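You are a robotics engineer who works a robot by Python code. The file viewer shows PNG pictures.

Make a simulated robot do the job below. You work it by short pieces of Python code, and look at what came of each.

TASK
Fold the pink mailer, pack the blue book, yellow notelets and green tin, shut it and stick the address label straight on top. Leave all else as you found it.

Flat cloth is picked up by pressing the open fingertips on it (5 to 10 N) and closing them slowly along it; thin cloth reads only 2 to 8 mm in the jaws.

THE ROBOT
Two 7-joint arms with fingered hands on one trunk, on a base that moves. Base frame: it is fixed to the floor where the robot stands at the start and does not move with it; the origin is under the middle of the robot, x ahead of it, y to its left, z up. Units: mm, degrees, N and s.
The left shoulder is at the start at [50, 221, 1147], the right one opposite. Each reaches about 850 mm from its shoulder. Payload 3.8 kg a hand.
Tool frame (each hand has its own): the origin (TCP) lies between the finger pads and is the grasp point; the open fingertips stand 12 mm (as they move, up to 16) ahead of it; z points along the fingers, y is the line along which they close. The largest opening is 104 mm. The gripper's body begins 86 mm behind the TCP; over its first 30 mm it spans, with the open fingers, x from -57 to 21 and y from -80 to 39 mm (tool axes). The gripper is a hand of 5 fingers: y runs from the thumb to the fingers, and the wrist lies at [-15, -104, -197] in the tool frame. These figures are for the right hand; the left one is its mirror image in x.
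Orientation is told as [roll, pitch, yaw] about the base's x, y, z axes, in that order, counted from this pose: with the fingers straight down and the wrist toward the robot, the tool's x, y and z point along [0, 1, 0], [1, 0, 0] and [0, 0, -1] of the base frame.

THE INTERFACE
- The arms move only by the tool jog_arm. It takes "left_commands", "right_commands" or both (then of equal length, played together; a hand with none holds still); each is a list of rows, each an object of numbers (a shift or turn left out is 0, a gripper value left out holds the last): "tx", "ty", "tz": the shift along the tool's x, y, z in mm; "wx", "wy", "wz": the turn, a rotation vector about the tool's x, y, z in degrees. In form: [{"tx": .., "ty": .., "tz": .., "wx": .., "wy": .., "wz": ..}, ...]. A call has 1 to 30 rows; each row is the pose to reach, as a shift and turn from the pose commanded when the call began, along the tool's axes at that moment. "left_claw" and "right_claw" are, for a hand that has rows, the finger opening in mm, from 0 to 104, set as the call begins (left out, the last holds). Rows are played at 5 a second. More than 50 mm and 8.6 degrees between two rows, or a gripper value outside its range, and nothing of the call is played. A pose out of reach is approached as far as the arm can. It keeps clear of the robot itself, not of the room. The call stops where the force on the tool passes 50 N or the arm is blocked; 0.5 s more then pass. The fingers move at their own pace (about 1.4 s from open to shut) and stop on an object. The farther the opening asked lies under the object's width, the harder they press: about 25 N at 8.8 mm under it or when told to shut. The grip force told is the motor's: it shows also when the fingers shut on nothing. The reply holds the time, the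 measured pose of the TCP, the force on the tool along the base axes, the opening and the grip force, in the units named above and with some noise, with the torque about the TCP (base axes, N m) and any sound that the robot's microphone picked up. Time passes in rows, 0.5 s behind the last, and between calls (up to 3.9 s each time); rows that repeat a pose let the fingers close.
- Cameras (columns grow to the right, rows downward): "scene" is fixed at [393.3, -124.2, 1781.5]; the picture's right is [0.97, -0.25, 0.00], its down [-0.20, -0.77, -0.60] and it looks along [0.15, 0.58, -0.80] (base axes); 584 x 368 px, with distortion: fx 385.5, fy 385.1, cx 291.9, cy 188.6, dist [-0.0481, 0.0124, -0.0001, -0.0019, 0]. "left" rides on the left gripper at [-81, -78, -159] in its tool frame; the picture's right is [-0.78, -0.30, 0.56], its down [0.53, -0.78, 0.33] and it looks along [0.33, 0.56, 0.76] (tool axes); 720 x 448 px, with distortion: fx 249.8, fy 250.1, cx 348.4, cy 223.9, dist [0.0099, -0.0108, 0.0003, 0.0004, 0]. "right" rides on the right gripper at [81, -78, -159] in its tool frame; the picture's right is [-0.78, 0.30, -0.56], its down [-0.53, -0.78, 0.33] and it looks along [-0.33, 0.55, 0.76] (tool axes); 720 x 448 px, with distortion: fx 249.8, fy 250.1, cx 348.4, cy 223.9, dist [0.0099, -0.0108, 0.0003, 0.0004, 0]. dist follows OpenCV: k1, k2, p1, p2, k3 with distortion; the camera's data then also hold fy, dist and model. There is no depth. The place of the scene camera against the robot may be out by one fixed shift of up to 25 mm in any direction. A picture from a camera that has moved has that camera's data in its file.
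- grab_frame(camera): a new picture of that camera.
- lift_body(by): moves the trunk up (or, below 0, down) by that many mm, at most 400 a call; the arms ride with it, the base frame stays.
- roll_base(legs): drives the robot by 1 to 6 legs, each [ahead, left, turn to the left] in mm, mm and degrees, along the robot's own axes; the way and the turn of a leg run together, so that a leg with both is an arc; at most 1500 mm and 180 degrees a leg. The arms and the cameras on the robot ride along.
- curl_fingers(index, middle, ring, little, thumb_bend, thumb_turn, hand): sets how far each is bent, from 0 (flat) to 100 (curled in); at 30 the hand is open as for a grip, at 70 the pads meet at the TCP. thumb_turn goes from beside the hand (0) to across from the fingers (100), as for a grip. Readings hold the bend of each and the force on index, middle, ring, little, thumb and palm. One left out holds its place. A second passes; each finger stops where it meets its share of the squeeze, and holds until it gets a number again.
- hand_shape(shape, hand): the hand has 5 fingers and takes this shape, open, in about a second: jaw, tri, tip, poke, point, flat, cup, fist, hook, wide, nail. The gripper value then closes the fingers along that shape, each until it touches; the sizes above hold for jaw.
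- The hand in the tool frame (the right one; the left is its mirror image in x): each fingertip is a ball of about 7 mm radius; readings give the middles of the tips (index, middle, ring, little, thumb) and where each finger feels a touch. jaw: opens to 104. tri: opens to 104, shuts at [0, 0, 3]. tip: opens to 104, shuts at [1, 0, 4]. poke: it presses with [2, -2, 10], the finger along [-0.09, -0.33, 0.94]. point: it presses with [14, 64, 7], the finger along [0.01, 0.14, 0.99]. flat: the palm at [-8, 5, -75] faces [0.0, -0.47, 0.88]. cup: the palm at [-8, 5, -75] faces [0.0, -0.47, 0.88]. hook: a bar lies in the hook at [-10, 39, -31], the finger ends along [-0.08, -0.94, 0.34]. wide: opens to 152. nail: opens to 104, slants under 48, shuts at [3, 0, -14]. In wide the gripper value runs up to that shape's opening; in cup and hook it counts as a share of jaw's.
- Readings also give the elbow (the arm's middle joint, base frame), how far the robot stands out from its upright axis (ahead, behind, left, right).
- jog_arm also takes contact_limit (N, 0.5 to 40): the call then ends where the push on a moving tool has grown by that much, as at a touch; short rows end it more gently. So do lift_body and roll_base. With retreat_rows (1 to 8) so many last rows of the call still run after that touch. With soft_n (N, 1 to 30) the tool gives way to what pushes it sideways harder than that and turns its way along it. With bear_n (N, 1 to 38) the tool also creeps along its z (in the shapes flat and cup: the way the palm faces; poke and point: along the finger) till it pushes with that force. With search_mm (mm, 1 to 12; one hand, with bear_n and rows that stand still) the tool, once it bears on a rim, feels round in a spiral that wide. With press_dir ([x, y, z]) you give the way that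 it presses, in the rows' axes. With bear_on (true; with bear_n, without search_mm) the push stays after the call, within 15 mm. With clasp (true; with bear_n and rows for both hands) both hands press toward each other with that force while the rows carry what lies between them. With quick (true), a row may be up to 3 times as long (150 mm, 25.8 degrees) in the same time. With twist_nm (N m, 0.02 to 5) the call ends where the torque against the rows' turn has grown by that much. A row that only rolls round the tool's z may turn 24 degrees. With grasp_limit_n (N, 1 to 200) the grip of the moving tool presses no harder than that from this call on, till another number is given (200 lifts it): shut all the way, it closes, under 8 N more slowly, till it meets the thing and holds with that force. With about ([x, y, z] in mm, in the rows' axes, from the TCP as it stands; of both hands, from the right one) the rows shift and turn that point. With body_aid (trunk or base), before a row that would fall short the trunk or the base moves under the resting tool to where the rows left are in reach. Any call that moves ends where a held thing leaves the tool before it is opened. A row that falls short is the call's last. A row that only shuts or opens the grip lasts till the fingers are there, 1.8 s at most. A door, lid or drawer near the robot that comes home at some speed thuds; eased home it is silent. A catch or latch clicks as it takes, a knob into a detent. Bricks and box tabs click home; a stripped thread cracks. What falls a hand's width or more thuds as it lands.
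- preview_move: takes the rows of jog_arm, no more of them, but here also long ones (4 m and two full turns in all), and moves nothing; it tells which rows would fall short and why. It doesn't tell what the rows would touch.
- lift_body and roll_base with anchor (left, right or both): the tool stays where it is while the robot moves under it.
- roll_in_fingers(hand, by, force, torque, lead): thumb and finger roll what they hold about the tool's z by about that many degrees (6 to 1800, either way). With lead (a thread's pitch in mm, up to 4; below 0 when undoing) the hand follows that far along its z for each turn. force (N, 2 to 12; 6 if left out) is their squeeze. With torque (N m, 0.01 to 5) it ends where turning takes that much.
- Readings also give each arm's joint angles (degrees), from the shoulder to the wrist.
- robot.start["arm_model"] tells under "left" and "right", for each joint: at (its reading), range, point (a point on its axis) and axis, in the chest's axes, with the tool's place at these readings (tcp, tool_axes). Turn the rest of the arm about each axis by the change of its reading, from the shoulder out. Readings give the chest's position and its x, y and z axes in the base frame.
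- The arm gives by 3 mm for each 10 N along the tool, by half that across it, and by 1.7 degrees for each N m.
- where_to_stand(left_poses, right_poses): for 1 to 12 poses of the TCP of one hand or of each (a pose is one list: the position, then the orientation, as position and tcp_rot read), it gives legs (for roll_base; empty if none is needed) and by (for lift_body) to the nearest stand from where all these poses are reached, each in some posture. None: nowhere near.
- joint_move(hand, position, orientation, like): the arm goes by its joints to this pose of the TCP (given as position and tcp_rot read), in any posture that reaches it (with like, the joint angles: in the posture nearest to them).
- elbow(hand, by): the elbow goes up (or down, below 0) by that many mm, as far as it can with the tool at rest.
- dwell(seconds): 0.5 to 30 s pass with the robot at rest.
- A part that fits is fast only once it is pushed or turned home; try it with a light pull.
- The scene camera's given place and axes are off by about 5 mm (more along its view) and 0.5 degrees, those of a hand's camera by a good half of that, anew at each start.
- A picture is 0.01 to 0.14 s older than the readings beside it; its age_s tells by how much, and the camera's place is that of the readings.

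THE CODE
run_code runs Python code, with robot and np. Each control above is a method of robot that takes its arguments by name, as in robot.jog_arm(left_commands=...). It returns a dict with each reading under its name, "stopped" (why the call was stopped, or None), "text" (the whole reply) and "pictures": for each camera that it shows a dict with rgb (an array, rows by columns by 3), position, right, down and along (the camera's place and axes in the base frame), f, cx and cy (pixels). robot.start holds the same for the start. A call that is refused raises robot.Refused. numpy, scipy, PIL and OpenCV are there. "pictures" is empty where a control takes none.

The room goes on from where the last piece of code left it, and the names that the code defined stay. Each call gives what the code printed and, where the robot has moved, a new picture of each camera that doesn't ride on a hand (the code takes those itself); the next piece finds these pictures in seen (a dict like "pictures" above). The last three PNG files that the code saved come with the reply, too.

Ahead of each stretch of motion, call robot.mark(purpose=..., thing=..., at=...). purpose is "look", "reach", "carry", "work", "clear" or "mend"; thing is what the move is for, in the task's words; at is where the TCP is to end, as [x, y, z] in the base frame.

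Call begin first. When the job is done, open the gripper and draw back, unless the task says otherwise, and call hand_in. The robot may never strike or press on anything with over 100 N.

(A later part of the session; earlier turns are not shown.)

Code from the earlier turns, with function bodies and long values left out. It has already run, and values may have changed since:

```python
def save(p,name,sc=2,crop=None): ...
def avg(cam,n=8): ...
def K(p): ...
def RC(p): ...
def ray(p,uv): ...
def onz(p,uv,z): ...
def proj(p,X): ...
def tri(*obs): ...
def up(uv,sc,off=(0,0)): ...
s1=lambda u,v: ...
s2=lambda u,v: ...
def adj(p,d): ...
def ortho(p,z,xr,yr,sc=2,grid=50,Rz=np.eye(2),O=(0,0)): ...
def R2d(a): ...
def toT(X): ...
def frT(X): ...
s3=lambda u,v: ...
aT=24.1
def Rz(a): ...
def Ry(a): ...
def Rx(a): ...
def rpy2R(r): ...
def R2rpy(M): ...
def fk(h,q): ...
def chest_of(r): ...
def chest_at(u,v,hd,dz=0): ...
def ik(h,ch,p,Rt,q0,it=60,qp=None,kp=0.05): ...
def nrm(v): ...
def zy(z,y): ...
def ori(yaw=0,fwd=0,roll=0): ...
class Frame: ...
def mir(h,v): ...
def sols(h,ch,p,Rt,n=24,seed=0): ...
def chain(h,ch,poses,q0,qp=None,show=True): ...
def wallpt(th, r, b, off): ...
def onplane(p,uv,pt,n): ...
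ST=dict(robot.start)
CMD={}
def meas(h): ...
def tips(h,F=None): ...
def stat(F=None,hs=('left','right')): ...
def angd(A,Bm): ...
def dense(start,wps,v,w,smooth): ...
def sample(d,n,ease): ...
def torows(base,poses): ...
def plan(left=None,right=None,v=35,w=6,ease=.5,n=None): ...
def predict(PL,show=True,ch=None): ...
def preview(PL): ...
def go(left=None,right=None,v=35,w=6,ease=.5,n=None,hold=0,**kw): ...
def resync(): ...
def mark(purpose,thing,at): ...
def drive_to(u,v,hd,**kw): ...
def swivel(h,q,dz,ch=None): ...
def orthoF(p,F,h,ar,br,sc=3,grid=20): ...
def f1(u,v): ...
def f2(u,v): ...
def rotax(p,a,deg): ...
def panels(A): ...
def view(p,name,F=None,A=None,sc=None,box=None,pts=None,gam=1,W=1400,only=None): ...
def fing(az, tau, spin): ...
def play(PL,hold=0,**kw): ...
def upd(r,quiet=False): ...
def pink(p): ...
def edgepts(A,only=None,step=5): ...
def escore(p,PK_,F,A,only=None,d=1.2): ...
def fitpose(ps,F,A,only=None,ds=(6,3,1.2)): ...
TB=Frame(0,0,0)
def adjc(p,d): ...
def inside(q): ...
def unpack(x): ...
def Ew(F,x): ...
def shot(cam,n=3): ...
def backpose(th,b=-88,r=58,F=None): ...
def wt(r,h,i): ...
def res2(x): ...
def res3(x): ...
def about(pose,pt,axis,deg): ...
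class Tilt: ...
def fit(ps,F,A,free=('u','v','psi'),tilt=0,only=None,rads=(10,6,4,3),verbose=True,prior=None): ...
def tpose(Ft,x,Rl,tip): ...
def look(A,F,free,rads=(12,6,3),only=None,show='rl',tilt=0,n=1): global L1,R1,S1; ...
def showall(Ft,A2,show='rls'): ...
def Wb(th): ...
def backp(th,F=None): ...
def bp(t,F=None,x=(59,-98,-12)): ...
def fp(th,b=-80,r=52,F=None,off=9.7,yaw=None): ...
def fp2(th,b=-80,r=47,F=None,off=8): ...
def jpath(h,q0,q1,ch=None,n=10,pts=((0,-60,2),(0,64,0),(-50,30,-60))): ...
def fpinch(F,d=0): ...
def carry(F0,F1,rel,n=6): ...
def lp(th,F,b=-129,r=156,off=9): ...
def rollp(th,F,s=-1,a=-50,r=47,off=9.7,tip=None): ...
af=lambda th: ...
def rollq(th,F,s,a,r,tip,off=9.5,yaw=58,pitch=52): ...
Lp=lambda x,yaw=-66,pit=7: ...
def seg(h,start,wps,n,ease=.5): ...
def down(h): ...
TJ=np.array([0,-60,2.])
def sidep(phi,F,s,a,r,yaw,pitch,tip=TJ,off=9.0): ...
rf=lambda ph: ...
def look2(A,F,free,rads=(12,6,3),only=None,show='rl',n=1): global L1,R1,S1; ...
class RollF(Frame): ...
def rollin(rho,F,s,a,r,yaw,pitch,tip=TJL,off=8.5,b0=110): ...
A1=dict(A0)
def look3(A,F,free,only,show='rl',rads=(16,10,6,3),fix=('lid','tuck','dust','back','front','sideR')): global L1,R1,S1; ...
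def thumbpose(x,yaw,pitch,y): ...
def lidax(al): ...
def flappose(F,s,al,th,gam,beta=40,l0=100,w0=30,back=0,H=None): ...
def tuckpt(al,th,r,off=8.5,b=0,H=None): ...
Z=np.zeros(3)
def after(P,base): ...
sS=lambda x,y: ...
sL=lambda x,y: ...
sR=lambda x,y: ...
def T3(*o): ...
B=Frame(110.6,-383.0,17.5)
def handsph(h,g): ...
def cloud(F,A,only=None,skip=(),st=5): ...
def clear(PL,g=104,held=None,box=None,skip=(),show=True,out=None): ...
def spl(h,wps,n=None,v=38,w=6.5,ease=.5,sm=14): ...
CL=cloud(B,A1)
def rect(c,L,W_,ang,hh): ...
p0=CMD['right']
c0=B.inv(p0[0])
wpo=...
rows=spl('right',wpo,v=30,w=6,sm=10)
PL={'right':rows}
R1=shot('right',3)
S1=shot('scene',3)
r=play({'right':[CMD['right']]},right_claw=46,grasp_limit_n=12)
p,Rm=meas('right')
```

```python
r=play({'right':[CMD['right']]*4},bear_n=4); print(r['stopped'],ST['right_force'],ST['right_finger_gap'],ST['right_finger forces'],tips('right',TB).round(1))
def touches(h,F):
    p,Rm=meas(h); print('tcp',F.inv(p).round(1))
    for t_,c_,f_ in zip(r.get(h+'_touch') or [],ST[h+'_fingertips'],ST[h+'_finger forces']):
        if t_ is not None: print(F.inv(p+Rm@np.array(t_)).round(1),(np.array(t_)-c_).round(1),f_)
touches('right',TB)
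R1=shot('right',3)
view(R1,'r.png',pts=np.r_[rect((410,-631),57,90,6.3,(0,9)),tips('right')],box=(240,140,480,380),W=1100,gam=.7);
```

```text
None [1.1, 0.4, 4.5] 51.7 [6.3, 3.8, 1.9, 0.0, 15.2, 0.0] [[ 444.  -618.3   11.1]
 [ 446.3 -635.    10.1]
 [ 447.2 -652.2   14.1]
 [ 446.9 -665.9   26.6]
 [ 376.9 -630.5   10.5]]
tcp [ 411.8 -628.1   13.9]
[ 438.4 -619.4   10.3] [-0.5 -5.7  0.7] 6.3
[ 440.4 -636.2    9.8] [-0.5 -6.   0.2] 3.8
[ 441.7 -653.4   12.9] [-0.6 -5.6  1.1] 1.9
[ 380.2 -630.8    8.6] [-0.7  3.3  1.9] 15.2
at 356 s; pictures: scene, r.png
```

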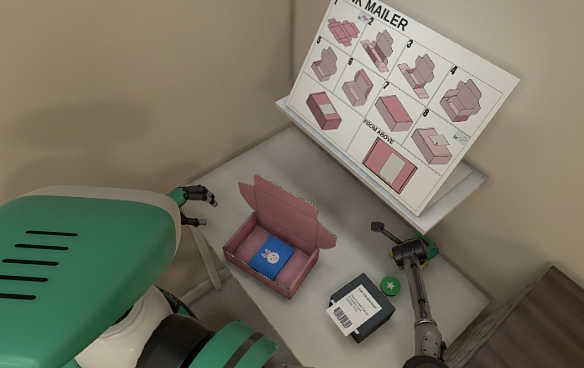

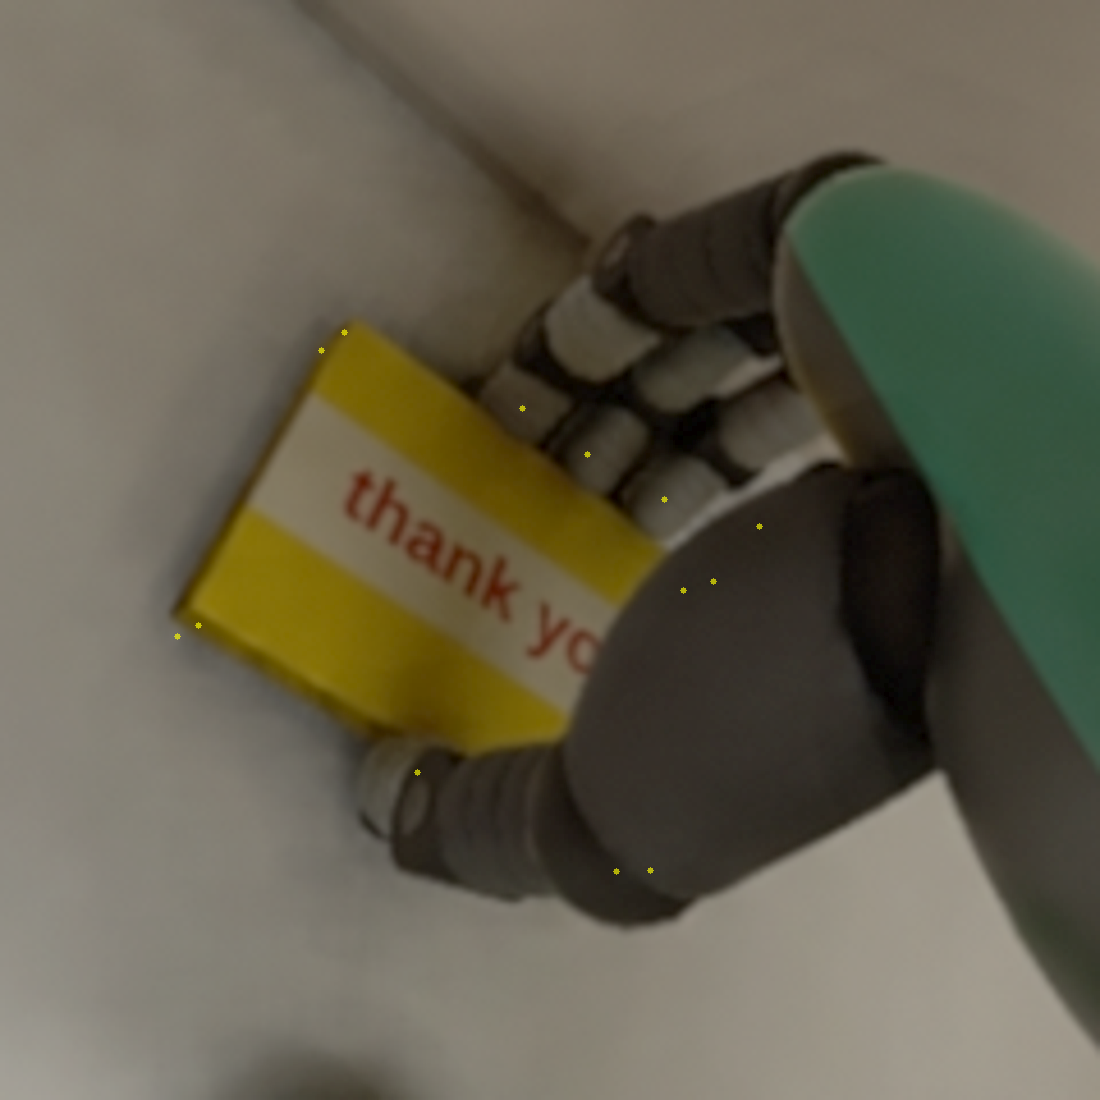

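```python
resync()
hn=np.array([(x,y,8,7) for x in (-42,-22,-3,16,36) for y in (-22,22)],float)
wp=[TB.pose((410,-628,40),ori(6.3,0),Z),TB.pose((362,-636,70),ori(14,0),Z),TB.pose((300,-636,108),ori(28,0),Z),TB.pose((170,-612,112),ori(38,0),Z),TB.pose((100,-530,110),ori(34,0),Z),B.pose((-18,-35,106),ori(4,0),Z),B.pose((-4,3,90),ori(0,0),Z),B.pose((-3,3,44),ori(0,0),Z)]
rows=spl(wp[0],wp[1:],v=30,w=5.5,sm=10)
first=seg('right',CMD['right'],[wp[0]],3,.4)
res=clear({'right':first+rows},g=56,held=hn,box=CL)
```

```text
pred right 26 rows; err 25.1 q [ 39  29 -61 126   8 -99  68] elb [  18. -741.  144.] elb v -961.0 -734.0 wr v max -427.0 wr [  12. -427.  241.]
right {'shelf': (22, 6, 26), 'printer': (21, 8, 37), 'label': (18, 10, 37), 'cab': (26, 0, 40), 'wallB': (36, 0, 12), 'table': (6, 0, 29), 'sideR': (26, 19, 29), 'inR': (26, 19, 30), 'front': (20, 25, 19), 'lid': (13, 25, 12), 'dustR': (38, 19, 16), 'back': (18, 25, 1), 'base': (26, 25, 29)} maxdq 21.0
at 356 s; pictures: none, as the robot has not moved
```

```python
wp=[TB.pose((410,-628,40),ori(6.3,0),Z),TB.pose((362,-636,70),ori(16,0),Z),TB.pose((300,-636,108),ori(32,0),Z),TB.pose((170,-612,112),ori(56,0),Z),TB.pose((100,-530,110),ori(80,0),Z),B.pose((-22,-35,104),ori(86,0),Z),B.pose((-6,0,86),ori(90,0),Z),B.pose((-4,0,44),ori(90,0),Z)]
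rows=spl(wp[0],wp[1:],v=30,w=6,sm=10)
res=clear({'right':first+rows},g=56,held=hn,box=CL)
if min(v[0] for k,v in res['right'].items() if k!='table')>=9:
    mark('carry','yellow notelets',B.p([-4,0,32]))
    r=play({'right':first}); print(r['stopped'],ST['right_force'],ST['right_finger_gap'],ST['right_finger forces'])
    if not r['stopped'] and ST['right_finger forces'][4]>6:
        r=play({'right':spl('right',wp[1:],v=30,w=6,sm=10)}); print(r['stopped'],ST['right_force'],ST['right_finger_gap'],ST['right_finger forces'])
    Fq,A2=look3(A1,B,None,None,rads=(8,5,3),show='rl')
```

```text
pred right 26 rows; err 0.0 q [ 82  48 -94 112  92 -46 -31] elb [  99. -798.  306.] elb v -961.0 -798.0 wr v max -479.0 wr [ 153. -479.  241.]
right {'shelf': (22, 6, 26), 'printer': (20, 8, 37), 'label': (18, 10, 35), 'cab': (26, 0, 40), 'wallB': (36, 0, 12), 'table': (6, 0, 29), 'dustR': (37, 15, 16), 'sideR': (26, 18, 35), 'inR': (25, 19, 29), 'front': (23, 22, 37), 'lid': (14, 25, 23), 'tuck': (11, 25, 26), 'back': (23, 25, 15), 'base': (26, 25, 31)} maxdq 7.0
  right off 3.8 mm 0.4 deg, force 1.4
None [-0.4, 0.6, -1.2] 51.7 [5.8, 3.8, 2.0, 0.0, 11.6, 0.0]
  right off 3.4 mm 0.4 deg, force 1.4
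None [0.1, 1.1, -0.9] 51.7 [5.8, 3.2, 2.5, 0.1, 11.6, 0.0]
{'u': 110.9, 'v': -383.6, 'psi': 17.3} n [115, 201, 191] med 1.13
t 361.6 base [147.6, 102.8, 44.2] chest [154.5, 105.1, 1150.8]
left tcp [-29.5 184.8 119. ] rpy [-31.8 -41.7  -5.9] F [ 0.2  0.2 -0.4] gap 44.1 jaw ff [0.0, 0.0, 0.0, 0.0, 0.0, 0.0]
   idx [ -9.1 175.3 138.5] thumb [-50.2 185.6  97.8] q [-31  16  12 139  81 -34 -36] elbT [-485. -236.  133.]
right tcp [-3.7  2.8 46.6] rpy [ 0.3 -0.2 90.1] F [ 0.8  0.8 -0.9] gap 51.7 jaw ff [5.8, 3.2, 2.5, 0.1, 11.6, 0.0]
   idx [-9.9 35.9 43.7] thumb [ -4.4 -32.2  43.4] q [ 82  48 -92 112  92 -47 -30] elbT [ 101. -796.  307.]
at 362 s; pictures: scene, r.png, l.png
```

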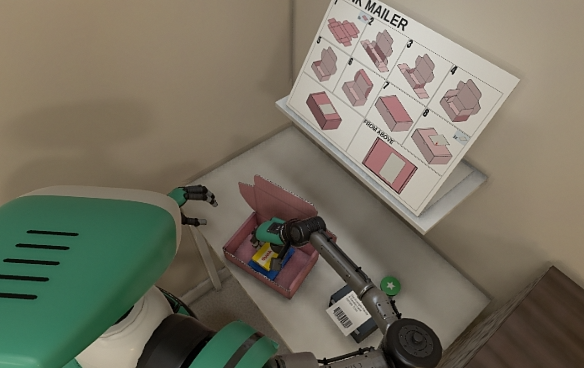

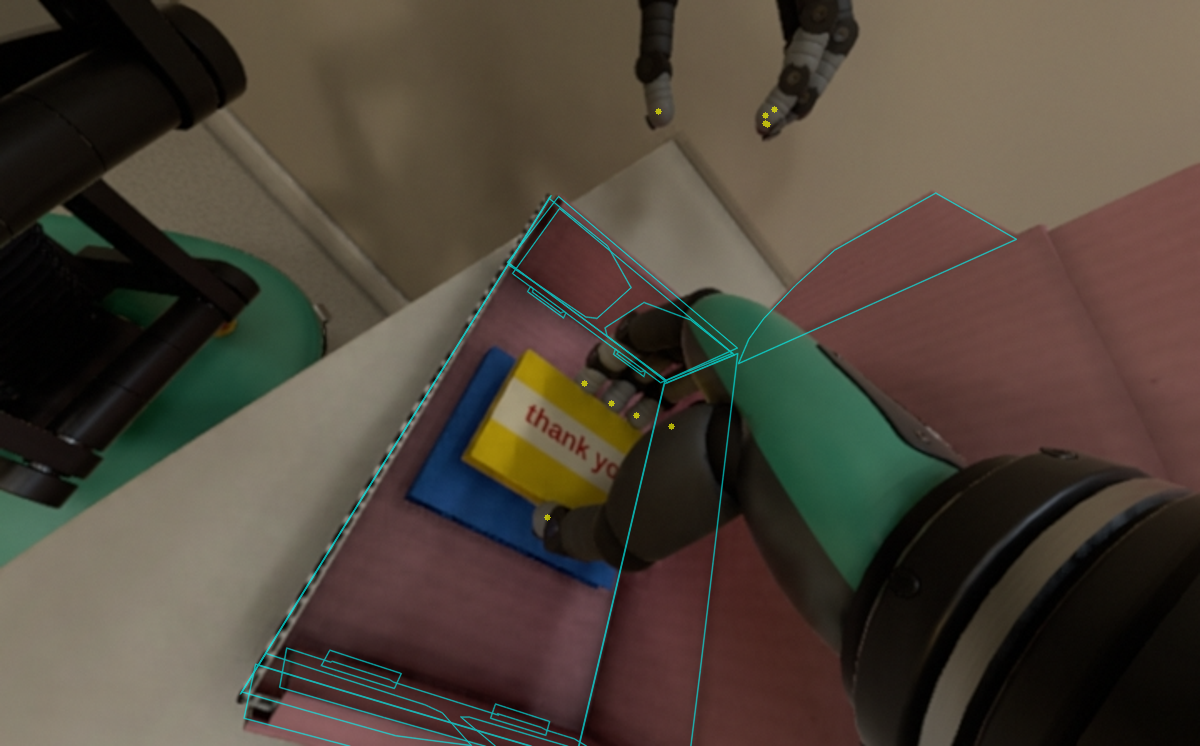

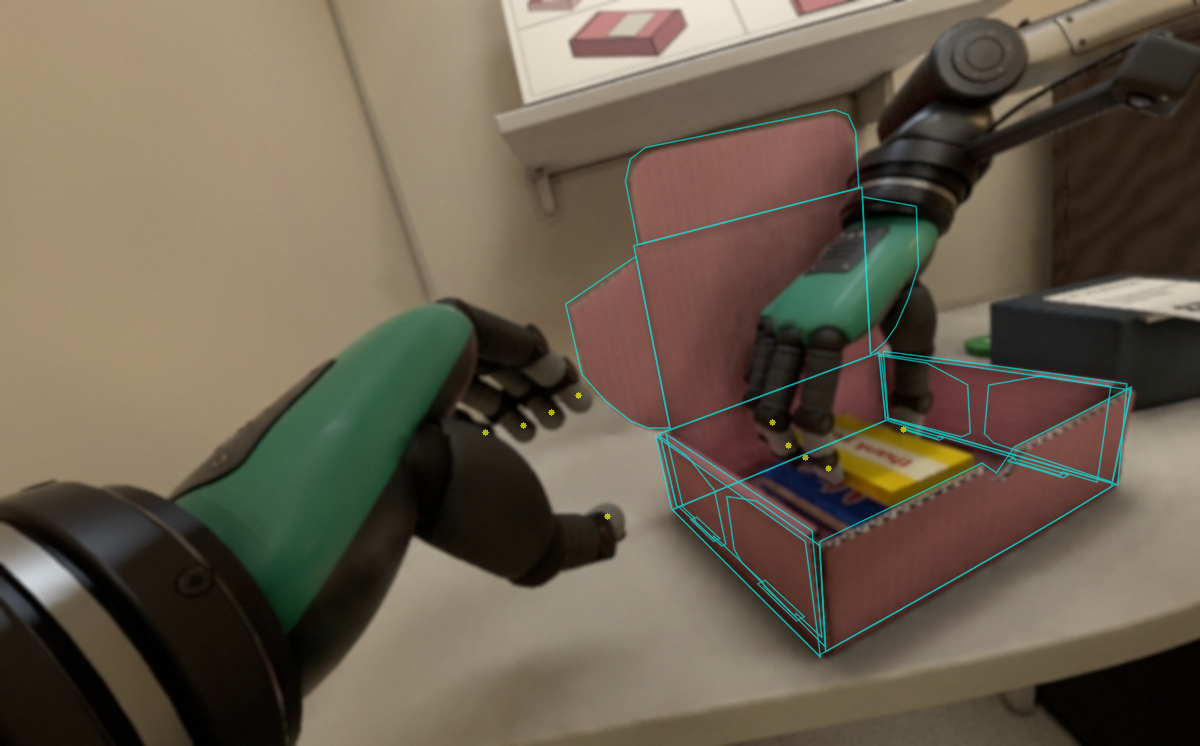

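```python
r=play({'right':seg('right',CMD['right'],[B.pose((-3,0,27),ori(90,0),Z)],5,0)},contact_limit=2)
print(B.inv(meas('right')[0]).round(1),ST['right_force'])
resync(); p0=CMD['right']; c0=B.inv(p0[0])
yt_=52
tinp=TB.pose((311-2*np.sin(np.radians(yt_)),-653+2*np.cos(np.radians(yt_)),13),ori(yt_,0),Z)
wpo=[B.pose((c0[0]-2,c0[1],62),ori(90,0),Z),B.pose((-22,-12,100),ori(86,0),Z),TB.pose((100,-530,108),ori(72,0),Z),TB.pose((180,-615,108),ori(58,0),Z),TB.pose((300,-648,104),ori(yt_,0),Z),TB.pose((316,-650,72),ori(yt_,0),Z),(tinp[0]+[0,0,26],tinp[1])]
rows=spl('right',wpo,v=30,w=6,sm=9)
clear({'right':rows+[tinp]},g=74,box=CL);
```

```text
STOPPED: stopped in row 5 (right hand): the force on the tool changed by as much as was asked; the commanded pose now lies on the row's line, as far along as the tool got
  > stopped in row 5 (right hand): the force on the tool changed by as much as was asked; the commanded pose now lies on the row's line, as far along as the tool got
[-3.2 -0.4 31.5] [-0.5, -0.5, 1.4]
pred right 22 rows; err 0.0 q [ 80  79 -95  98  96 -32 -20] elb [   8. -918.  337.] elb v -959.0 -799.0 wr v max -480.0 wr [ 257. -743.  210.]
right {'printer': (12, 21, 20), 'label': (20, 14, 18), 'cab': (13, 20, 33), 'table': (2, 21, 0), 'base': (32, 0, 5), 'back': (24, 0, 15), 'lid': (15, 0, 23), 'tuck': (11, 0, 26), 'inR': (27, 5, 18), 'sideR': (30, 8, 10), 'dustR': (33, 10, 12)} maxdq 7.0
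at 363 s; pictures: scene
```

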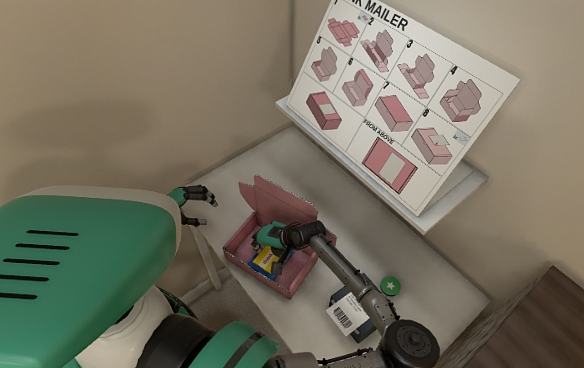

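```python
mark('clear','yellow notelets',wpo[1][0])
st_=(p0[0]+[0,0,1.5],p0[1])
r=play({'right':[st_]*2+rows[:6]},right_claw=76); print(r['stopped'])
mark('reach','green tin',tinp[0])
r=play({'right':rows[6:]}); print(r['stopped'])
R1=shot('right',3); S1=shot('scene',3); stat(TB,('right',))
circ=lambda c,r_,hh:np.array([TB.p([c[0]+r_*np.cos(t),c[1]+r_*np.sin(t),h_]) for h_ in hh for t in np.linspace(0,2*np.pi,13)[:-1]])
view(R1,'r.png',pts=np.r_[circ((311,-653),27,(12,)),tips('right')],box=(200,100,500,400),W=1100,gam=.8);
view(S1,'s.png',B,A1,box=(200,160,440,350),W=1200);
```

```text
right off 1.9 mm 0.4 deg, force 0.4
None
  right off 2.8 mm 0.3 deg, force 0.4
None
t 368.8 base [147.6, 102.8, 44.2] chest [154.4, 104.9, 1151.5]
right tcp [ 310.7 -651.9   36.5] rpy [ 0.1  0.1 51.7] F [ 0.3 -0.3 -0.1] gap 76.6 jaw ff [0.0, 0.0, 0.0, 0.1, 0.0, 0.1]
   idx [ 334.4 -613.    32.2] thumb [ 282.6 -689.1   34.1] q [ 79  80 -90 100  95 -36 -19] elbT [   3. -922.  341.]
at 369 s; pictures: scene, r.png, s.png
```

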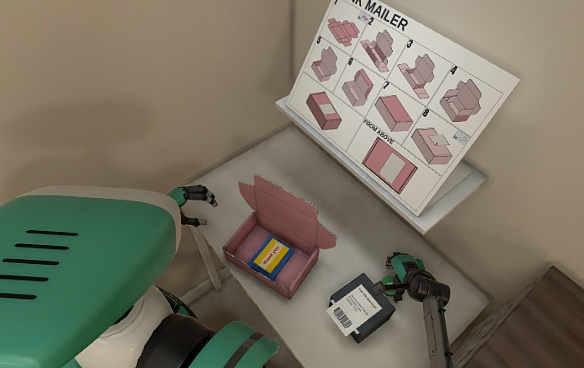

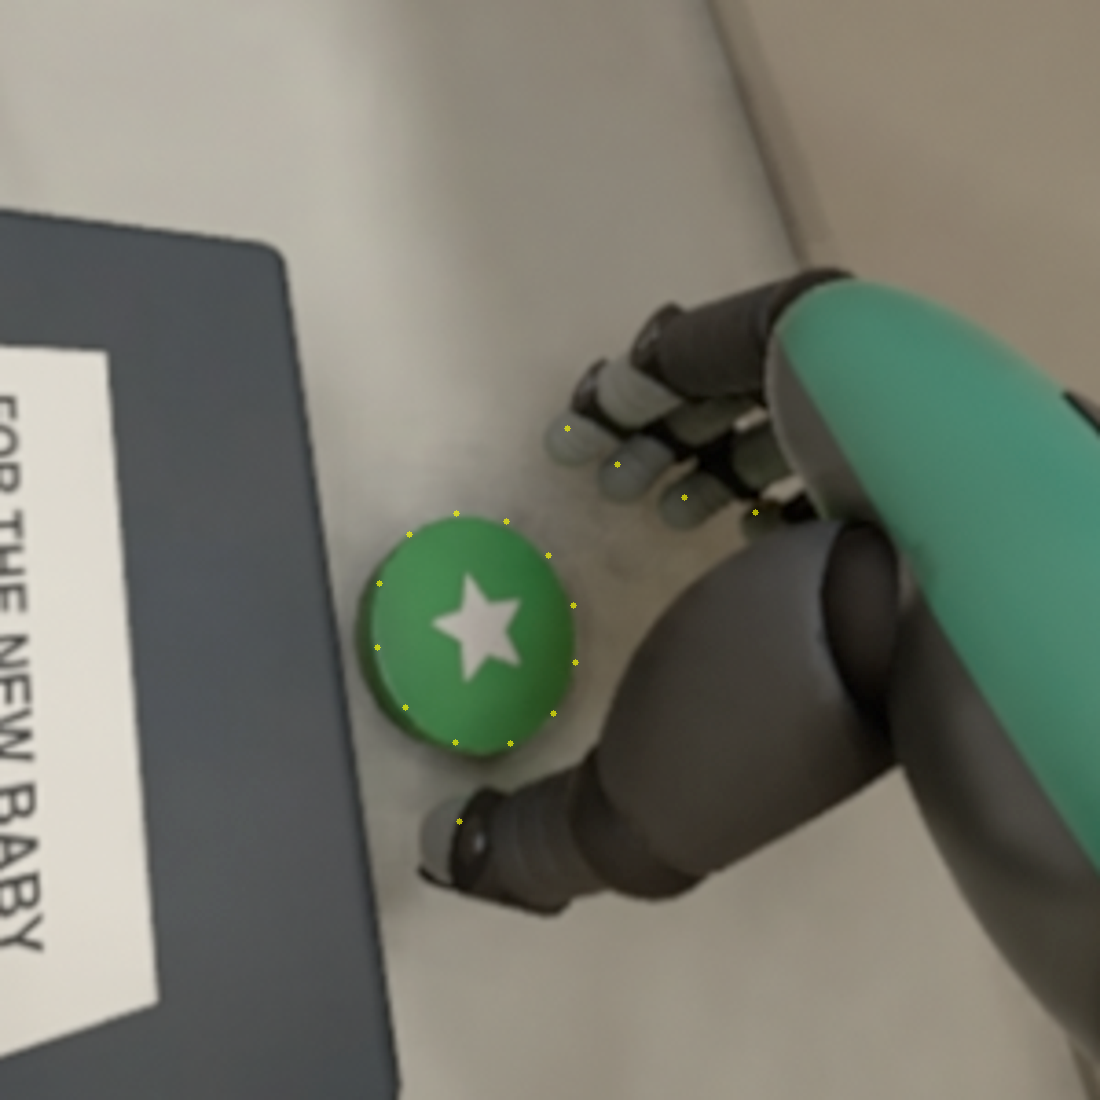

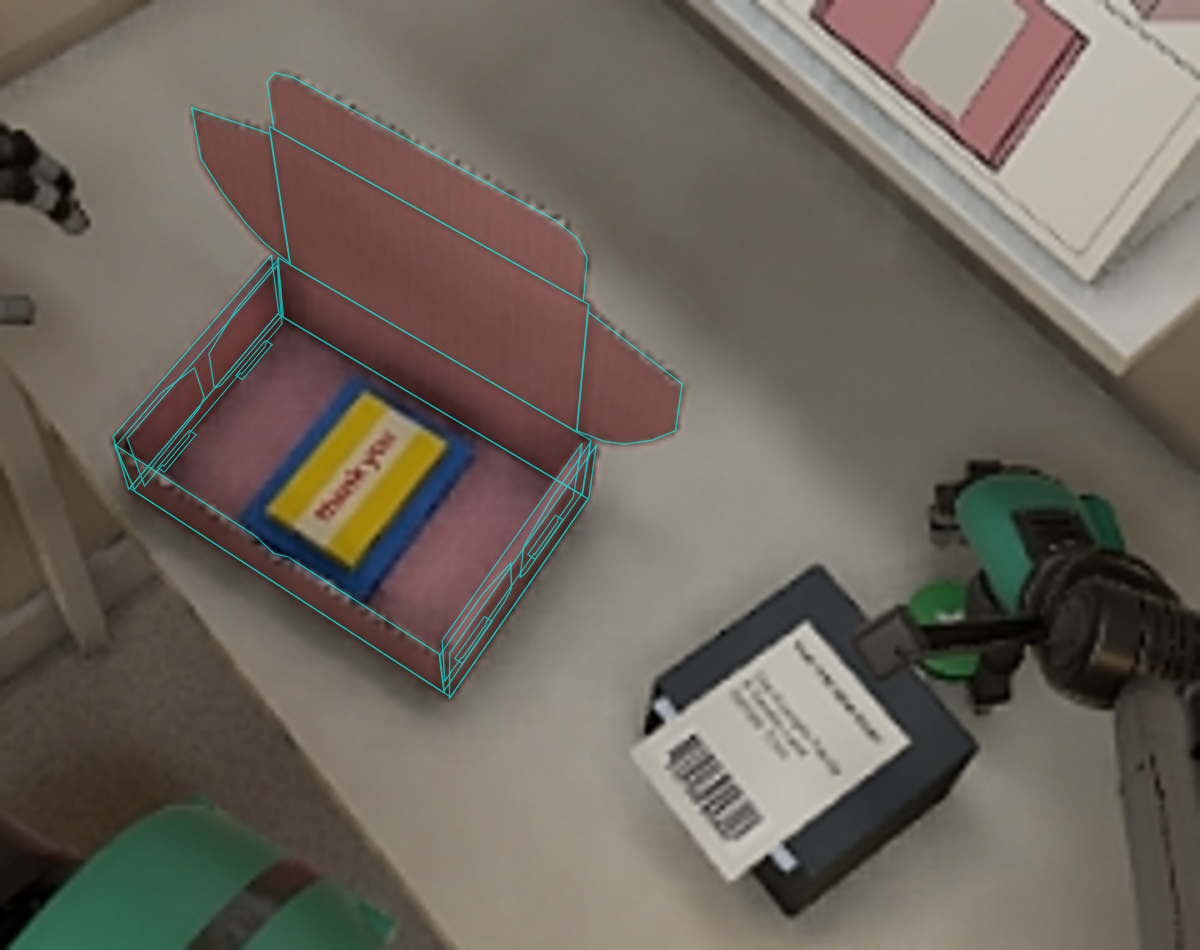

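```python
r=play({'right':seg('right',CMD['right'],[(tinp[0]+[0,0,5],tinp[1])],3,.5)})
r=play({'right':seg('right',CMD['right'],[(tinp[0]+[0,0,-4],tinp[1])],3,0)},contact_limit=2.5); print(ST['right_force'],TB.inv(meas('right')[0]).round(1))
r=play({'right':[CMD['right']]*5},right_claw=43,grasp_limit_n=12); print(r['stopped'],ST['right_force'],ST['right_finger_gap'],ST['right_finger forces'],tips('right',TB).round(1))
touches('right',TB)
```

```text
right off 3.9 mm 0.2 deg, force 1.3
STOPPED: stopped in row 3 (right hand): the force on the tool changed by as much as was asked; the commanded pose now lies on the row's line, as far along as the tool got
  > stopped in row 3 (right hand): the force on the tool changed by as much as was asked; the commanded pose now lies on the row's line, as far along as the tool got
[0.1, 0.0, 0.7] [ 308.4 -653.7   14.8]
None [-0.2, 0.6, 1.1] 45.1 [5.7, 2.5, 0.1, 0.0, 8.2, 0.0] [[ 322.1 -626.5   11.1]
 [ 334.8 -637.6   11.9]
 [ 345.  -652.4   15.3]
 [ 358.4 -658.7   27. ]
 [ 288.2 -678.7   12.7]]
tcp [ 308.5 -653.4   15.3]
[ 321.3 -629.7   10.5] [-1.3 -3.   0.7] 5.7
[ 330.3 -640.     9.9] [ 2.1 -4.6  2. ] 2.5
[ 292.3 -674.9   11.2] [-0.9  5.5  1.4] 8.2
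at 373 s; pictures: scene
```

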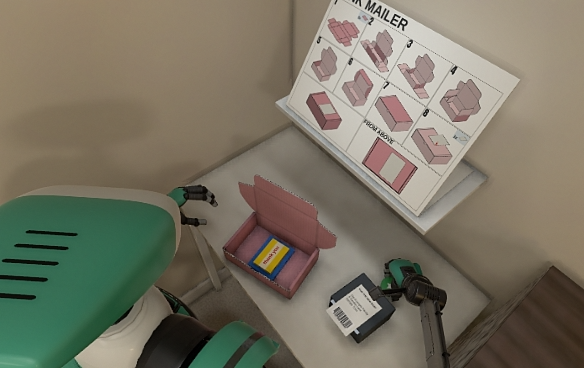

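```python
resync(); c0=TB.inv(CMD['right'][0])
ht=np.array([(x,y,8,7) for x in (-22,18) for y in (-8,8)],float)
wp=[TB.pose((c0[0]+3,c0[1],42),ori(yt_,0),Z),TB.pose((318,-650,80),ori(yt_,0),Z),TB.pose((295,-644,110),ori(yt_,0),Z),TB.pose((175,-612,112),ori(58,0),Z),TB.pose((100,-530,110),ori(72,0),Z),B.pose((-22,-35,104),ori(70,0),Z),B.pose((-5,1,90),ori(72,0),Z),B.pose((-3,1,58),ori(72,0),Z)]
first=seg('right',CMD['right'],[wp[0]],3,.4)
rows=spl(wp[0],wp[1:],v=28,w=6,sm=9)
res=clear({'right':first+rows},g=50,held=ht,box=CL)
if min(v[0] for k,v in res['right'].items() if k!='table')>=8:
    mark('carry','green tin',B.p([-3,1,46]))
    r=play({'right':first},right_claw=38); print(r['stopped'],ST['right_force'],ST['right_finger_gap'],ST['right_finger forces']); touches('right',TB)
    if not r['stopped'] and ST['right_finger forces'][4]>6:
        r=play({'right':spl('right',wp[1:],v=28,w=6,sm=9)}); print(r['stopped'],ST['right_force'],ST['right_finger_gap'],ST['right_finger forces'])
    Fq,A2=look3(A1,B,None,None,rads=(8,5,3),show='rl')
```

```text
pred right 24 rows; err 0.0 q [ 80  51 -90 120  73 -46   0] elb [  92. -812.  303.] elb v -960.0 -812.0 wr v max -488.0 wr [ 122. -488.  255.]
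right {'shelf': (40, 6, 26), 'printer': (14, 0, 20), 'label': (20, 9, 31), 'cab': (12, 2, 37), 'table': (8, 0, 32), 'dustR': (39, 13, 16), 'sideR': (27, 16, 30), 'inR': (26, 17, 29), 'lid': (7, 23, 16), 'front': (30, 17, 31), 'tuck': (29, 19, 23), 'back': (29, 23, 10)} maxdq 7.0
at 373 s; pictures: none, as the robot has not moved
```

```python
wp[4:]=[TB.pose((100,-530,110),ori(78,0),Z),B.pose((-22,-35,104),ori(82,0),Z),B.pose((-7,1,90),ori(86,0),Z),B.pose((-5,1,58),ori(86,0),Z)]
rows=spl(wp[0],wp[1:],v=28,w=6,sm=9)
res=clear({'right':first+rows},g=50,held=ht,box=CL)
if min(v[0] for k,v in res['right'].items() if k!='table')>=8:
    mark('carry','green tin',B.p([-5,1,46]))
    r=play({'right':first},right_claw=38); print(r['stopped'],ST['right_force'],ST['right_finger_gap'],ST['right_finger forces']); touches('right',TB)
    if not r['stopped'] and ST['right_finger forces'][4]>6:
        r=play({'right':spl('right',wp[1:],v=28,w=6,sm=9)}); print(r['stopped'],ST['right_force'],ST['right_finger_gap'],ST['right_finger forces'])
    Fq,A2=look3(A1,B,None,None,rads=(8,5,3),show='rl')
```

```text
pred right 24 rows; err 0.0 q [ 80  50 -90 115  88 -48 -23] elb [  96. -804.  303.] elb v -960.0 -804.0 wr v max -482.0 wr [ 145. -482.  255.]
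right {'shelf': (40, 6, 26), 'printer': (14, 0, 20), 'label': (20, 9, 31), 'cab': (12, 2, 37), 'table': (8, 0, 32), 'dustR': (38, 13, 16), 'sideR': (28, 16, 29), 'inR': (27, 17, 29), 'lid': (14, 23, 17), 'front': (30, 17, 31), 'tuck': (19, 23, 26), 'back': (37, 23, 10)} maxdq 7.0
  right off 1.9 mm 0.3 deg, force 0.2
None [-0.2, 0.0, 0.1] 44.3 [7.4, 3.7, 0.0, 0.1, 10.9, 0.1]
tcp [ 313.  -654.1   41.1]
[ 325.5 -630.2   36.6] [-0.7 -3.1  0.4] 7.4
[ 334.2 -641.2   35.7] [ 2.4 -5.3  2. ] 3.7
[ 295.6 -676.2   37.1] [-0.5  4.3  1.3] 10.9
  right off 3.6 mm 0.2 deg, force 1.3
None [-0.1, -0.4, -1.2] 44.8 [7.2, 4.2, 0.0, 0.1, 10.8, 0.0]
{'u': 110.3, 'v': -384.1, 'psi': 17.3} n [66, 195, 208] med 0.78
t 378.8 base [147.6, 102.8, 44.2] chest [154.3, 104.9, 1151.4]
left tcp [-29.  185.1 118.8] rpy [-31.8 -41.7  -5.9] F [-0.  -0.5  0.5] gap 44.1 jaw ff [0.1, 0.1, 0.0, 0.1, 0.0, 0.0]
   idx [ -8.5 175.7 138.3] thumb [-49.6 185.9  97.6] q [-31  16  12 139  82 -34 -36] elbT [-485. -236.  133.]
right tcp [-3.5  2.2 54.5] rpy [ 0.   0.1 86. ] F [-0.3 -0.2 -1.2] gap 44.8 jaw ff [7.2, 4.2, 0.0, 0.1, 10.8, 0.0]
   idx [-7.2 32.1 50.3] thumb [ -6.3 -30.1  51.9] q [ 80  49 -90 115  87 -48 -23] elbT [  98. -802.  305.]
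at 379 s; pictures: scene, r.png, l.png
```

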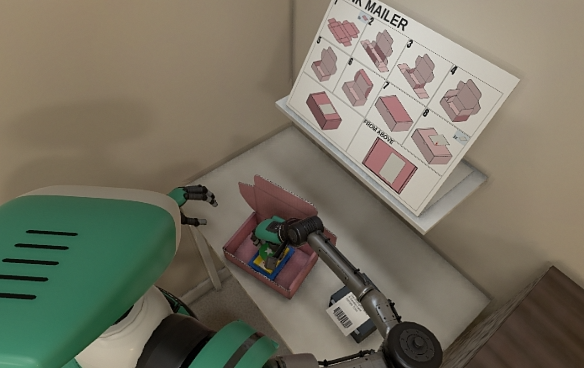

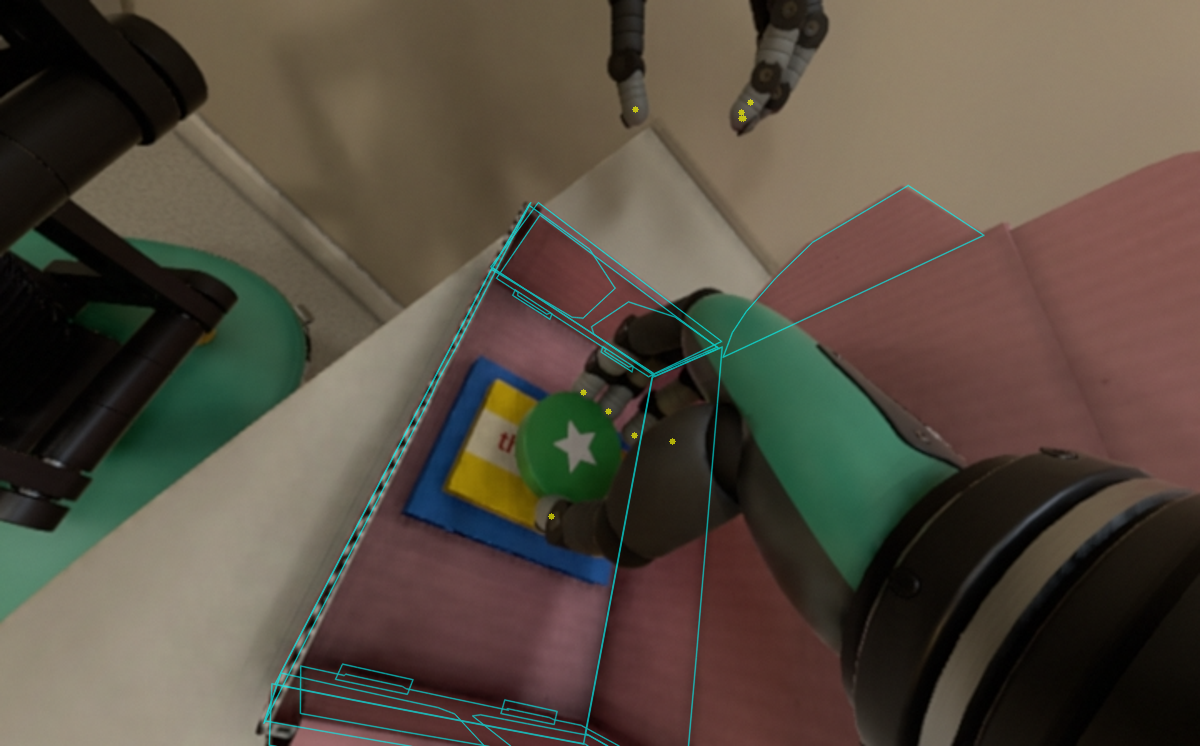

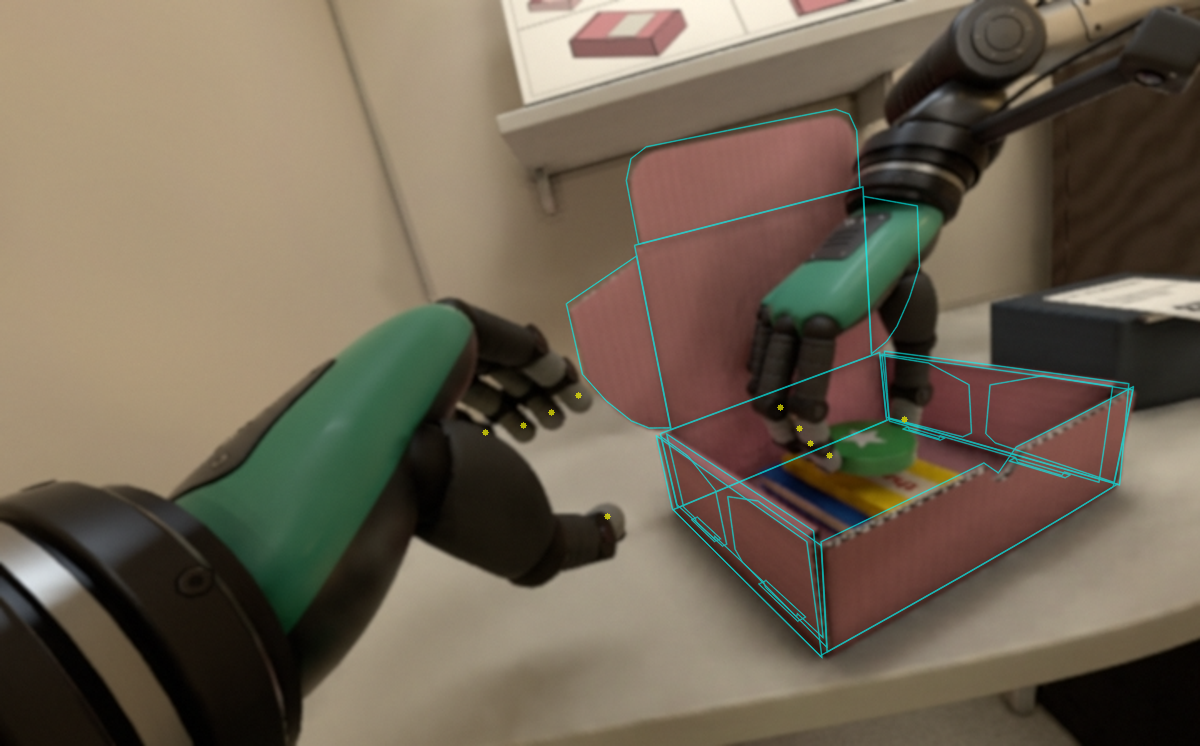

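```python
r=play({'right':seg('right',CMD['right'],[B.pose((-3,1,40),ori(86,0),Z)],4,0)},contact_limit=2)
print(B.inv(meas('right')[0]).round(1),ST['right_force'])
resync()
for base in ((-400,-545,17.5),(-440,-560,17.5)):
    ch=chest_at(*base); print('BASE',base)
    seqR=[('wait',B.pose((-120,-110,130),ori(50,10),Z)),('pre',flappose(B,-1,90,0,-15,back=60)),
      ('f0',flappose(B,-1,90,0,-15)),('f45',flappose(B,-1,84,45,10)),('f93',flappose(B,-1,74,93,35)),('f50',flappose(B,-1,50,93,35)),('out',flappose(B,-1,50,93,35,back=60)),('t0',B.pose(tuckpt(50,0,45),ori(25,20),TJ)),('t107',B.pose(tuckpt(26,107,35),ori(10,27),np.array([0,-30,3.])))]
    chain('right',ch,seqR,ST['right_joint angles'])
    seqL=[('pre',flappose(B,1,90,0,-15,back=60)),('f0',flappose(B,1,90,0,-15)),('f45',flappose(B,1,84,45,10)),('f93',flappose(B,1,74,93,35)),('f50',flappose(B,1,50,93,35))]
    chain('left',ch,seqL,ST['left_joint angles'])
```

```text
right off 3.2 mm 0.2 deg, force 1.3
[-0.9  2.9 41.5] [0.3, -0.2, 1.3]
BASE (-400, -545, 17.5)
wait       [ 81  75 -85 136  66 -40  18] err 0/0 elb [-102. -971.  339.] wr [  -9. -656.  306.]
pre        [ 77  69 -74 113  54 -32  79] err 0/0 elb [ -82. -952.  329.] wr [ 104. -680.  325.]
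f0         [ 73  61 -75 109  41 -32  87] err 0/0 elb [ -60. -922.  303.] wr [ 108. -639.  281.]
f45        [ 67  55 -68 120  27 -66 124] err 0/0 elb [ -53. -903.  279.] wr [  41. -588.  299.]
f93        [ 55  46 -66 126   8 -83 164] err 0/0 elb [ -60. -871.  226.] wr [ -24. -546.  264.]
f50        [ 22  41 -55 124 -43 -67 172] err 0/0 elb [-160. -884.  143.] wr [ -81. -564.  145.]
out        [  6  47 -45 134 -47 -65 172] err 0/0 elb [-208. -927.  154.] wr [-118. -610.  153.]
t0         [ 78  33 -67 115  35 -70  53] err 0/0 elb [  -3. -796.  290.] wr [   3. -480.  382.]
t107       [ 61  35 -80 124  -4 -79  78] err 0/0 elb [ -40. -814.  218.] wr [ -84. -488.  237.]
pre        [ 29  16   1 113  38 -74  32] err 0/0 elb [-315. -199.  118.] wr [ -65. -144.  325.]
f0         [ 27  13  -4 109  33 -67  32] err 0/0 elb [-315. -222.  108.] wr [ -39. -175.  281.]
f45        [ 22   0  -8 120   0 -81  64] err 0/0 elb [-318. -290.   92.] wr [ -64. -255.  298.]
f93        [  7 -16 -14 126 -25 -71  95] err 0/0 elb [-364. -393.   89.] wr [ -93. -327.  264.]
f50        [-14 -12 -14 124 -37 -26 112] err 0/0 elb [-469. -407.   94.] wr [-150. -345.  145.]
BASE (-440, -560, 17.5)
wait       [ 82  69 -84 127  71 -40  12] err 0/0 elb [-120. -966.  334.] wr [  -9. -656.  306.]
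pre        [ 79  62 -73 103  59 -32  72] err 0/0 elb [ -98. -940.  321.] wr [ 104. -680.  325.]
f0         [ 74  54 -74  98  48 -31  79] err 0/0 elb [ -81. -909.  297.] wr [ 108. -639.  281.]
f45        [ 68  50 -67 110  29 -63 119] err 0/0 elb [ -80. -893.  273.] wr [  41. -588.  299.]
f93        [ 56  42 -63 117   9 -79 160] err 0/0 elb [ -92. -865.  221.] wr [ -24. -546.  264.]
f50        [ 28  38 -55 116 -38 -64 172] err 0/0 elb [-176. -879.  145.] wr [ -81. -564.  145.]
out        [ 16  46 -48 128 -41 -64 172] err 0/0 elb [-215. -925.  154.] wr [-118. -610.  153.]
t0         [ 85  32 -74 105  39 -63  52] err 0/0 elb [ -35. -801.  318.] wr [   3. -480.  382.]
t107       [ 69  34 -84 116   1 -73  80] err 0/0 elb [ -62. -817.  243.] wr [ -84. -488.  237.]
pre        [ 36  16  -1 103  38 -71  30] err 0/0 elb [-325. -209.  134.] wr [ -65. -144.  325.]
f0         [ 35  12  -5  98  34 -64  29] err 0/0 elb [-323. -232.  125.] wr [ -39. -175.  281.]
f45        [ 29   0  -7 110   1 -78  63] err 0/0 elb [-328. -295.  105.] wr [ -64. -255.  298.]
f93        [ 15 -16 -10 117 -23 -70  95] err 0/0 elb [-367. -395.   94.] wr [ -93. -327.  264.]
f50        [ -5 -13 -11 117 -34 -27 109] err 0/0 elb [-467. -411.   85.] wr [-150. -345.  145.]
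at 380 s; pictures: scene
```

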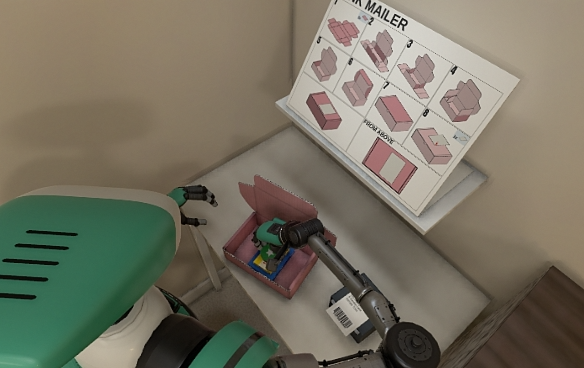

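```python
T45=np.array([0,-30,3.])
for base,dz in (((-400,-545,17.5),0),((-400,-545,17.5),70)):
    ch=chest_at(*base,dz); print('BASE',base,dz)
    seqR=[('pre',flappose(B,-1,90,0,-15,back=60)),
      ('f0',flappose(B,-1,90,0,-15)),('f45',flappose(B,-1,85,45,8)),('f100',flappose(B,-1,78,100,35)),('f48',flappose(B,-1,48,100,40)),('out',flappose(B,-1,48,100,40,back=60)),('prelab',TB.pose((60,-642,85),ori(-3,78),Z)),('lab',TB.pose((121,-645,73),ori(-3,78),Z)),('lay',B.pose((-48,-10,100),ori(0,72),Z))]
    chain('right',ch,seqR,[30,22,-5,113,38,-74,32])
    seqL=[('pre',flappose(B,1,90,0,-15,back=60)),('f0',flappose(B,1,90,0,-15)),('f45',flappose(B,1,85,45,8)),('f100',flappose(B,1,78,100,35)),('f48',flappose(B,1,48,100,40)),('out',flappose(B,1,48,100,40,back=60)),('t0',B.pose(tuckpt(48,0,45,b=-30),ori(-12,12),TJ)),('t107',B.pose(tuckpt(48,107,35,b=-30),ori(-8,8),T45)),('t18',B.pose(tuckpt(18,107,35,b=-30),ori(-8,36),T45))]
    chain('left',ch,seqL,ST['left_joint angles'])
```

```text
BASE (-400, -545, 17.5) 0
pre        [ 30  20  -1 113  40 -72  35] err 0/0 elb [-129. -795.  123.] wr [ 104. -680.  325.]
f0         [ 28  16  -6 109  34 -65  35] err 0/0 elb [-141. -776.  112.] wr [ 108. -639.  281.]
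f45        [ 23   3 -11 120  -1 -82  68] err 0/0 elb [-178. -718.   93.] wr [  39. -582.  300.]
f100       [ 13 -15 -17 122 -32 -80 105] err 0/0 elb [-258. -642.   92.] wr [ -18. -520.  281.]
f48        [-13  -7 -17 122 -48 -25 131] err 0/0 elb [-369. -720.   89.] wr [ -84. -561.  131.]
out        [-24  -2 -14 131 -46 -22 133] err 0/0 elb [-413. -760.  106.] wr [-122. -608.  133.]
prelab     [ -31    4  -11  117 -144  -49  136] err 0/0 elb [-429. -800.  122.] wr [-155. -646.   24.]
lab        [ -20    4   -7  108 -142  -45  137] err 0/0 elb [-381. -787.   96.] wr [ -94. -649.   12.]
lay        [ -14   -8  -28  106 -147  -31  126] err 0/0 elb [-376. -712.   92.] wr [-137. -487.   62.]
pre        [ 29  16   1 113  38 -74  32] err 0/0 elb [-315. -199.  118.] wr [ -65. -144.  325.]
f0         [ 27  13  -4 109  33 -67  32] err 0/0 elb [-315. -222.  108.] wr [ -39. -175.  281.]
f45        [ 22   0  -9 120  -3 -81  64] err 0/0 elb [-316. -293.   92.] wr [ -62. -261.  300.]
f100       [ 11 -19 -16 122 -33 -78 102] err 0/0 elb [-340. -402.   96.] wr [ -73. -344.  281.]
f48        [-14 -10 -15 122 -44 -22 125] err 0/0 elb [-474. -400.   93.] wr [-151. -349.  131.]
out        [-25  -5 -13 131 -41 -20 127] err 0/0 elb [-532. -390.  109.] wr [-209. -332.  133.]
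t0         [ 61  10 -48 107  16 -95  43] err 0/0 elb [-190. -214.  208.] wr [  -8. -418.  392.]
t107       [ 53  13 -52 110  11 -95  49] err 0/0 elb [-220. -210.  175.] wr [ -26. -427.  329.]
t18        [ 38  26 -69 120 -29 -75  70] err 0/0 elb [-304. -177.  134.] wr [-123. -446.  191.]
BASE (-400, -545, 17.5) 70
pre        [ 22  19  -2 110  40 -62  30] err 0/0 elb [-163. -801.  176.] wr [ 104. -680.  325.]
f0         [ 22  14  -7 104  34 -55  29] err 0/0 elb [-170. -777.  169.] wr [ 108. -639.  281.]
f45        [ 14  -3  -8 115  -5 -69  62] err 0/0 elb [-229. -702.  151.] wr [  39. -582.  300.]
f100       [  3 -23 -12 117 -35 -63 101] err 0/0 elb [-310. -623.  170.] wr [ -18. -520.  281.]
f48        [-16 -21  -6 110 -45  -5 121] err 0/0 elb [-394. -662.  178.] wr [ -84. -561.  131.]
out        [-26 -15  -6 119 -42  -4 123] err 0/0 elb [-433. -703.  189.] wr [-122. -608.  133.]
prelab     [-26 -22   8 101  -6  52  -9] err 0/0 elb [-434. -677.  196.] wr [-155. -646.   24.]
lab        [-14 -19  12  92  -5  49  -9] err 0/0 elb [-382. -678.  169.] wr [ -94. -649.   12.]
lay        [-16 -23 -13  92  -9  38 -19] err 0/0 elb [-397. -650.  183.] wr [-137. -487.   62.]
pre        [ 22  13   2 110  38 -65  25] err 0/0 elb [-344. -224.  169.] wr [ -65. -144.  325.]
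f0         [ 21   9  -3 104  33 -58  24] err 0/0 elb [-338. -246.  163.] wr [ -39. -175.  281.]
f45        [ 14  -8  -4 115  -6 -69  56] err 0/0 elb [-345. -343.  153.] wr [ -62. -261.  300.]
f100       [  3 -23 -12 117 -35 -63 101] err 0/0 elb [-372. -430.  170.] wr [ -73. -344.  281.]
f48        [-16 -21  -6 110 -44  -5 120] err 0/0 elb [-463. -445.  178.] wr [-151. -349.  131.]
out        [-26 -15  -6 119 -41  -4 122] err 0/0 elb [-518. -433.  189.] wr [-209. -332.  133.]
t0         [ 53  13 -51 106  10 -87  44] err 0/0 elb [-219. -213.  244.] wr [  -8. -418.  392.]
t107       [ 45  15 -55 107   5 -86  50] err 0/0 elb [-250. -213.  218.] wr [ -26. -427.  329.]
t18        [ 30  24 -68 111 -39 -66  75] err 0/0 elb [-333. -193.  184.] wr [-123. -446.  191.]
at 380 s; pictures: none, as the robot has not moved
```

```python
resync(); p0=CMD['right']; c0=B.inv(p0[0])
wpo=[B.pose((c0[0]-3,c0[1],70),ori(86,0),Z),B.pose((-22,-20,108),ori(78,0),Z),B.pose((-20,-125,140),ori(45,8),Z)]
rows=spl('right',wpo,v=26,w=6,sm=9)
res=clear({'right':rows},g=66,box=CL)
mark('clear','green tin',wpo[-1][0])
r=play({'right':[(p0[0]+[0,0,1.5],p0[1])]*2+rows},right_claw=68,grasp_limit_n=200); print(r['stopped'])
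mark('reach','pink mailer lid',flappose(B,-1,90,0,-15)[0])
r=drive_to(-400,-545,17.5); print(r['stopped'])
x0,y0,a0=ST['robot x, y, heading']; print(toT([x0,y0]),a0-aT)
Fq,A2=look3(A1,B,None,None,rads=(8,5,3),show='rls')
```

```text
pred right 11 rows; err 0.0 q [ 83  87 -85 143  66 -41  21] elb [ -25. -941.  358.] elb v -941.0 -801.0 wr v max -479.0 wr [  82. -631.  321.]
right {'cab': (31, 3, 29), 'table': (43, 0, 0), 'base': (40, 0, 5), 'inL': (40, 0, 1), 'back': (34, 0, 10), 'lid': (11, 0, 17), 'tuck': (17, 0, 26), 'dustR': (17, 9, 16)} maxdq 6.0
  right off 3.1 mm 0.4 deg, force 1.0
None
leg [-129.  -14.] -2.6
None
[-402.9 -548.9] 17.299999999999997
{'u': 110.6, 'v': -383.5, 'psi': 17.2} n [183, 216, 230] med 0.72
t 384.6 base [63.9, -2.1, 41.4] chest [68.7, 4.6, 1152.5]
left tcp [-151.8  149.   119.6] rpy [-31.8 -41.8  -8.6] F [-0.4  0.   0.6] gap 44.1 jaw ff [0.0, 0.0, 0.1, 0.0, 0.0, 0.0]
   idx [-131.8  138.6  139.2] thumb [-172.3  150.7   98.4] q [-31  16  12 139  82 -34 -36] elbT [-595. -281.  132.]
right tcp [-156.8 -163.6  141.7] rpy [ 0.  -8.4 42.9] F [-0.9 -1.   0.7] gap 68.2 jaw ff [0.1, 0.0, 0.0, 0.1, 0.0, 0.0]
   idx [-130.8 -131.5  143.6] thumb [-186.7 -191.5  132.6] q [ 80  88 -82 143  67 -40  20] elbT [ -167. -1007.   360.]
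at 385 s; pictures: scene, r.png, l.png, s.png
```

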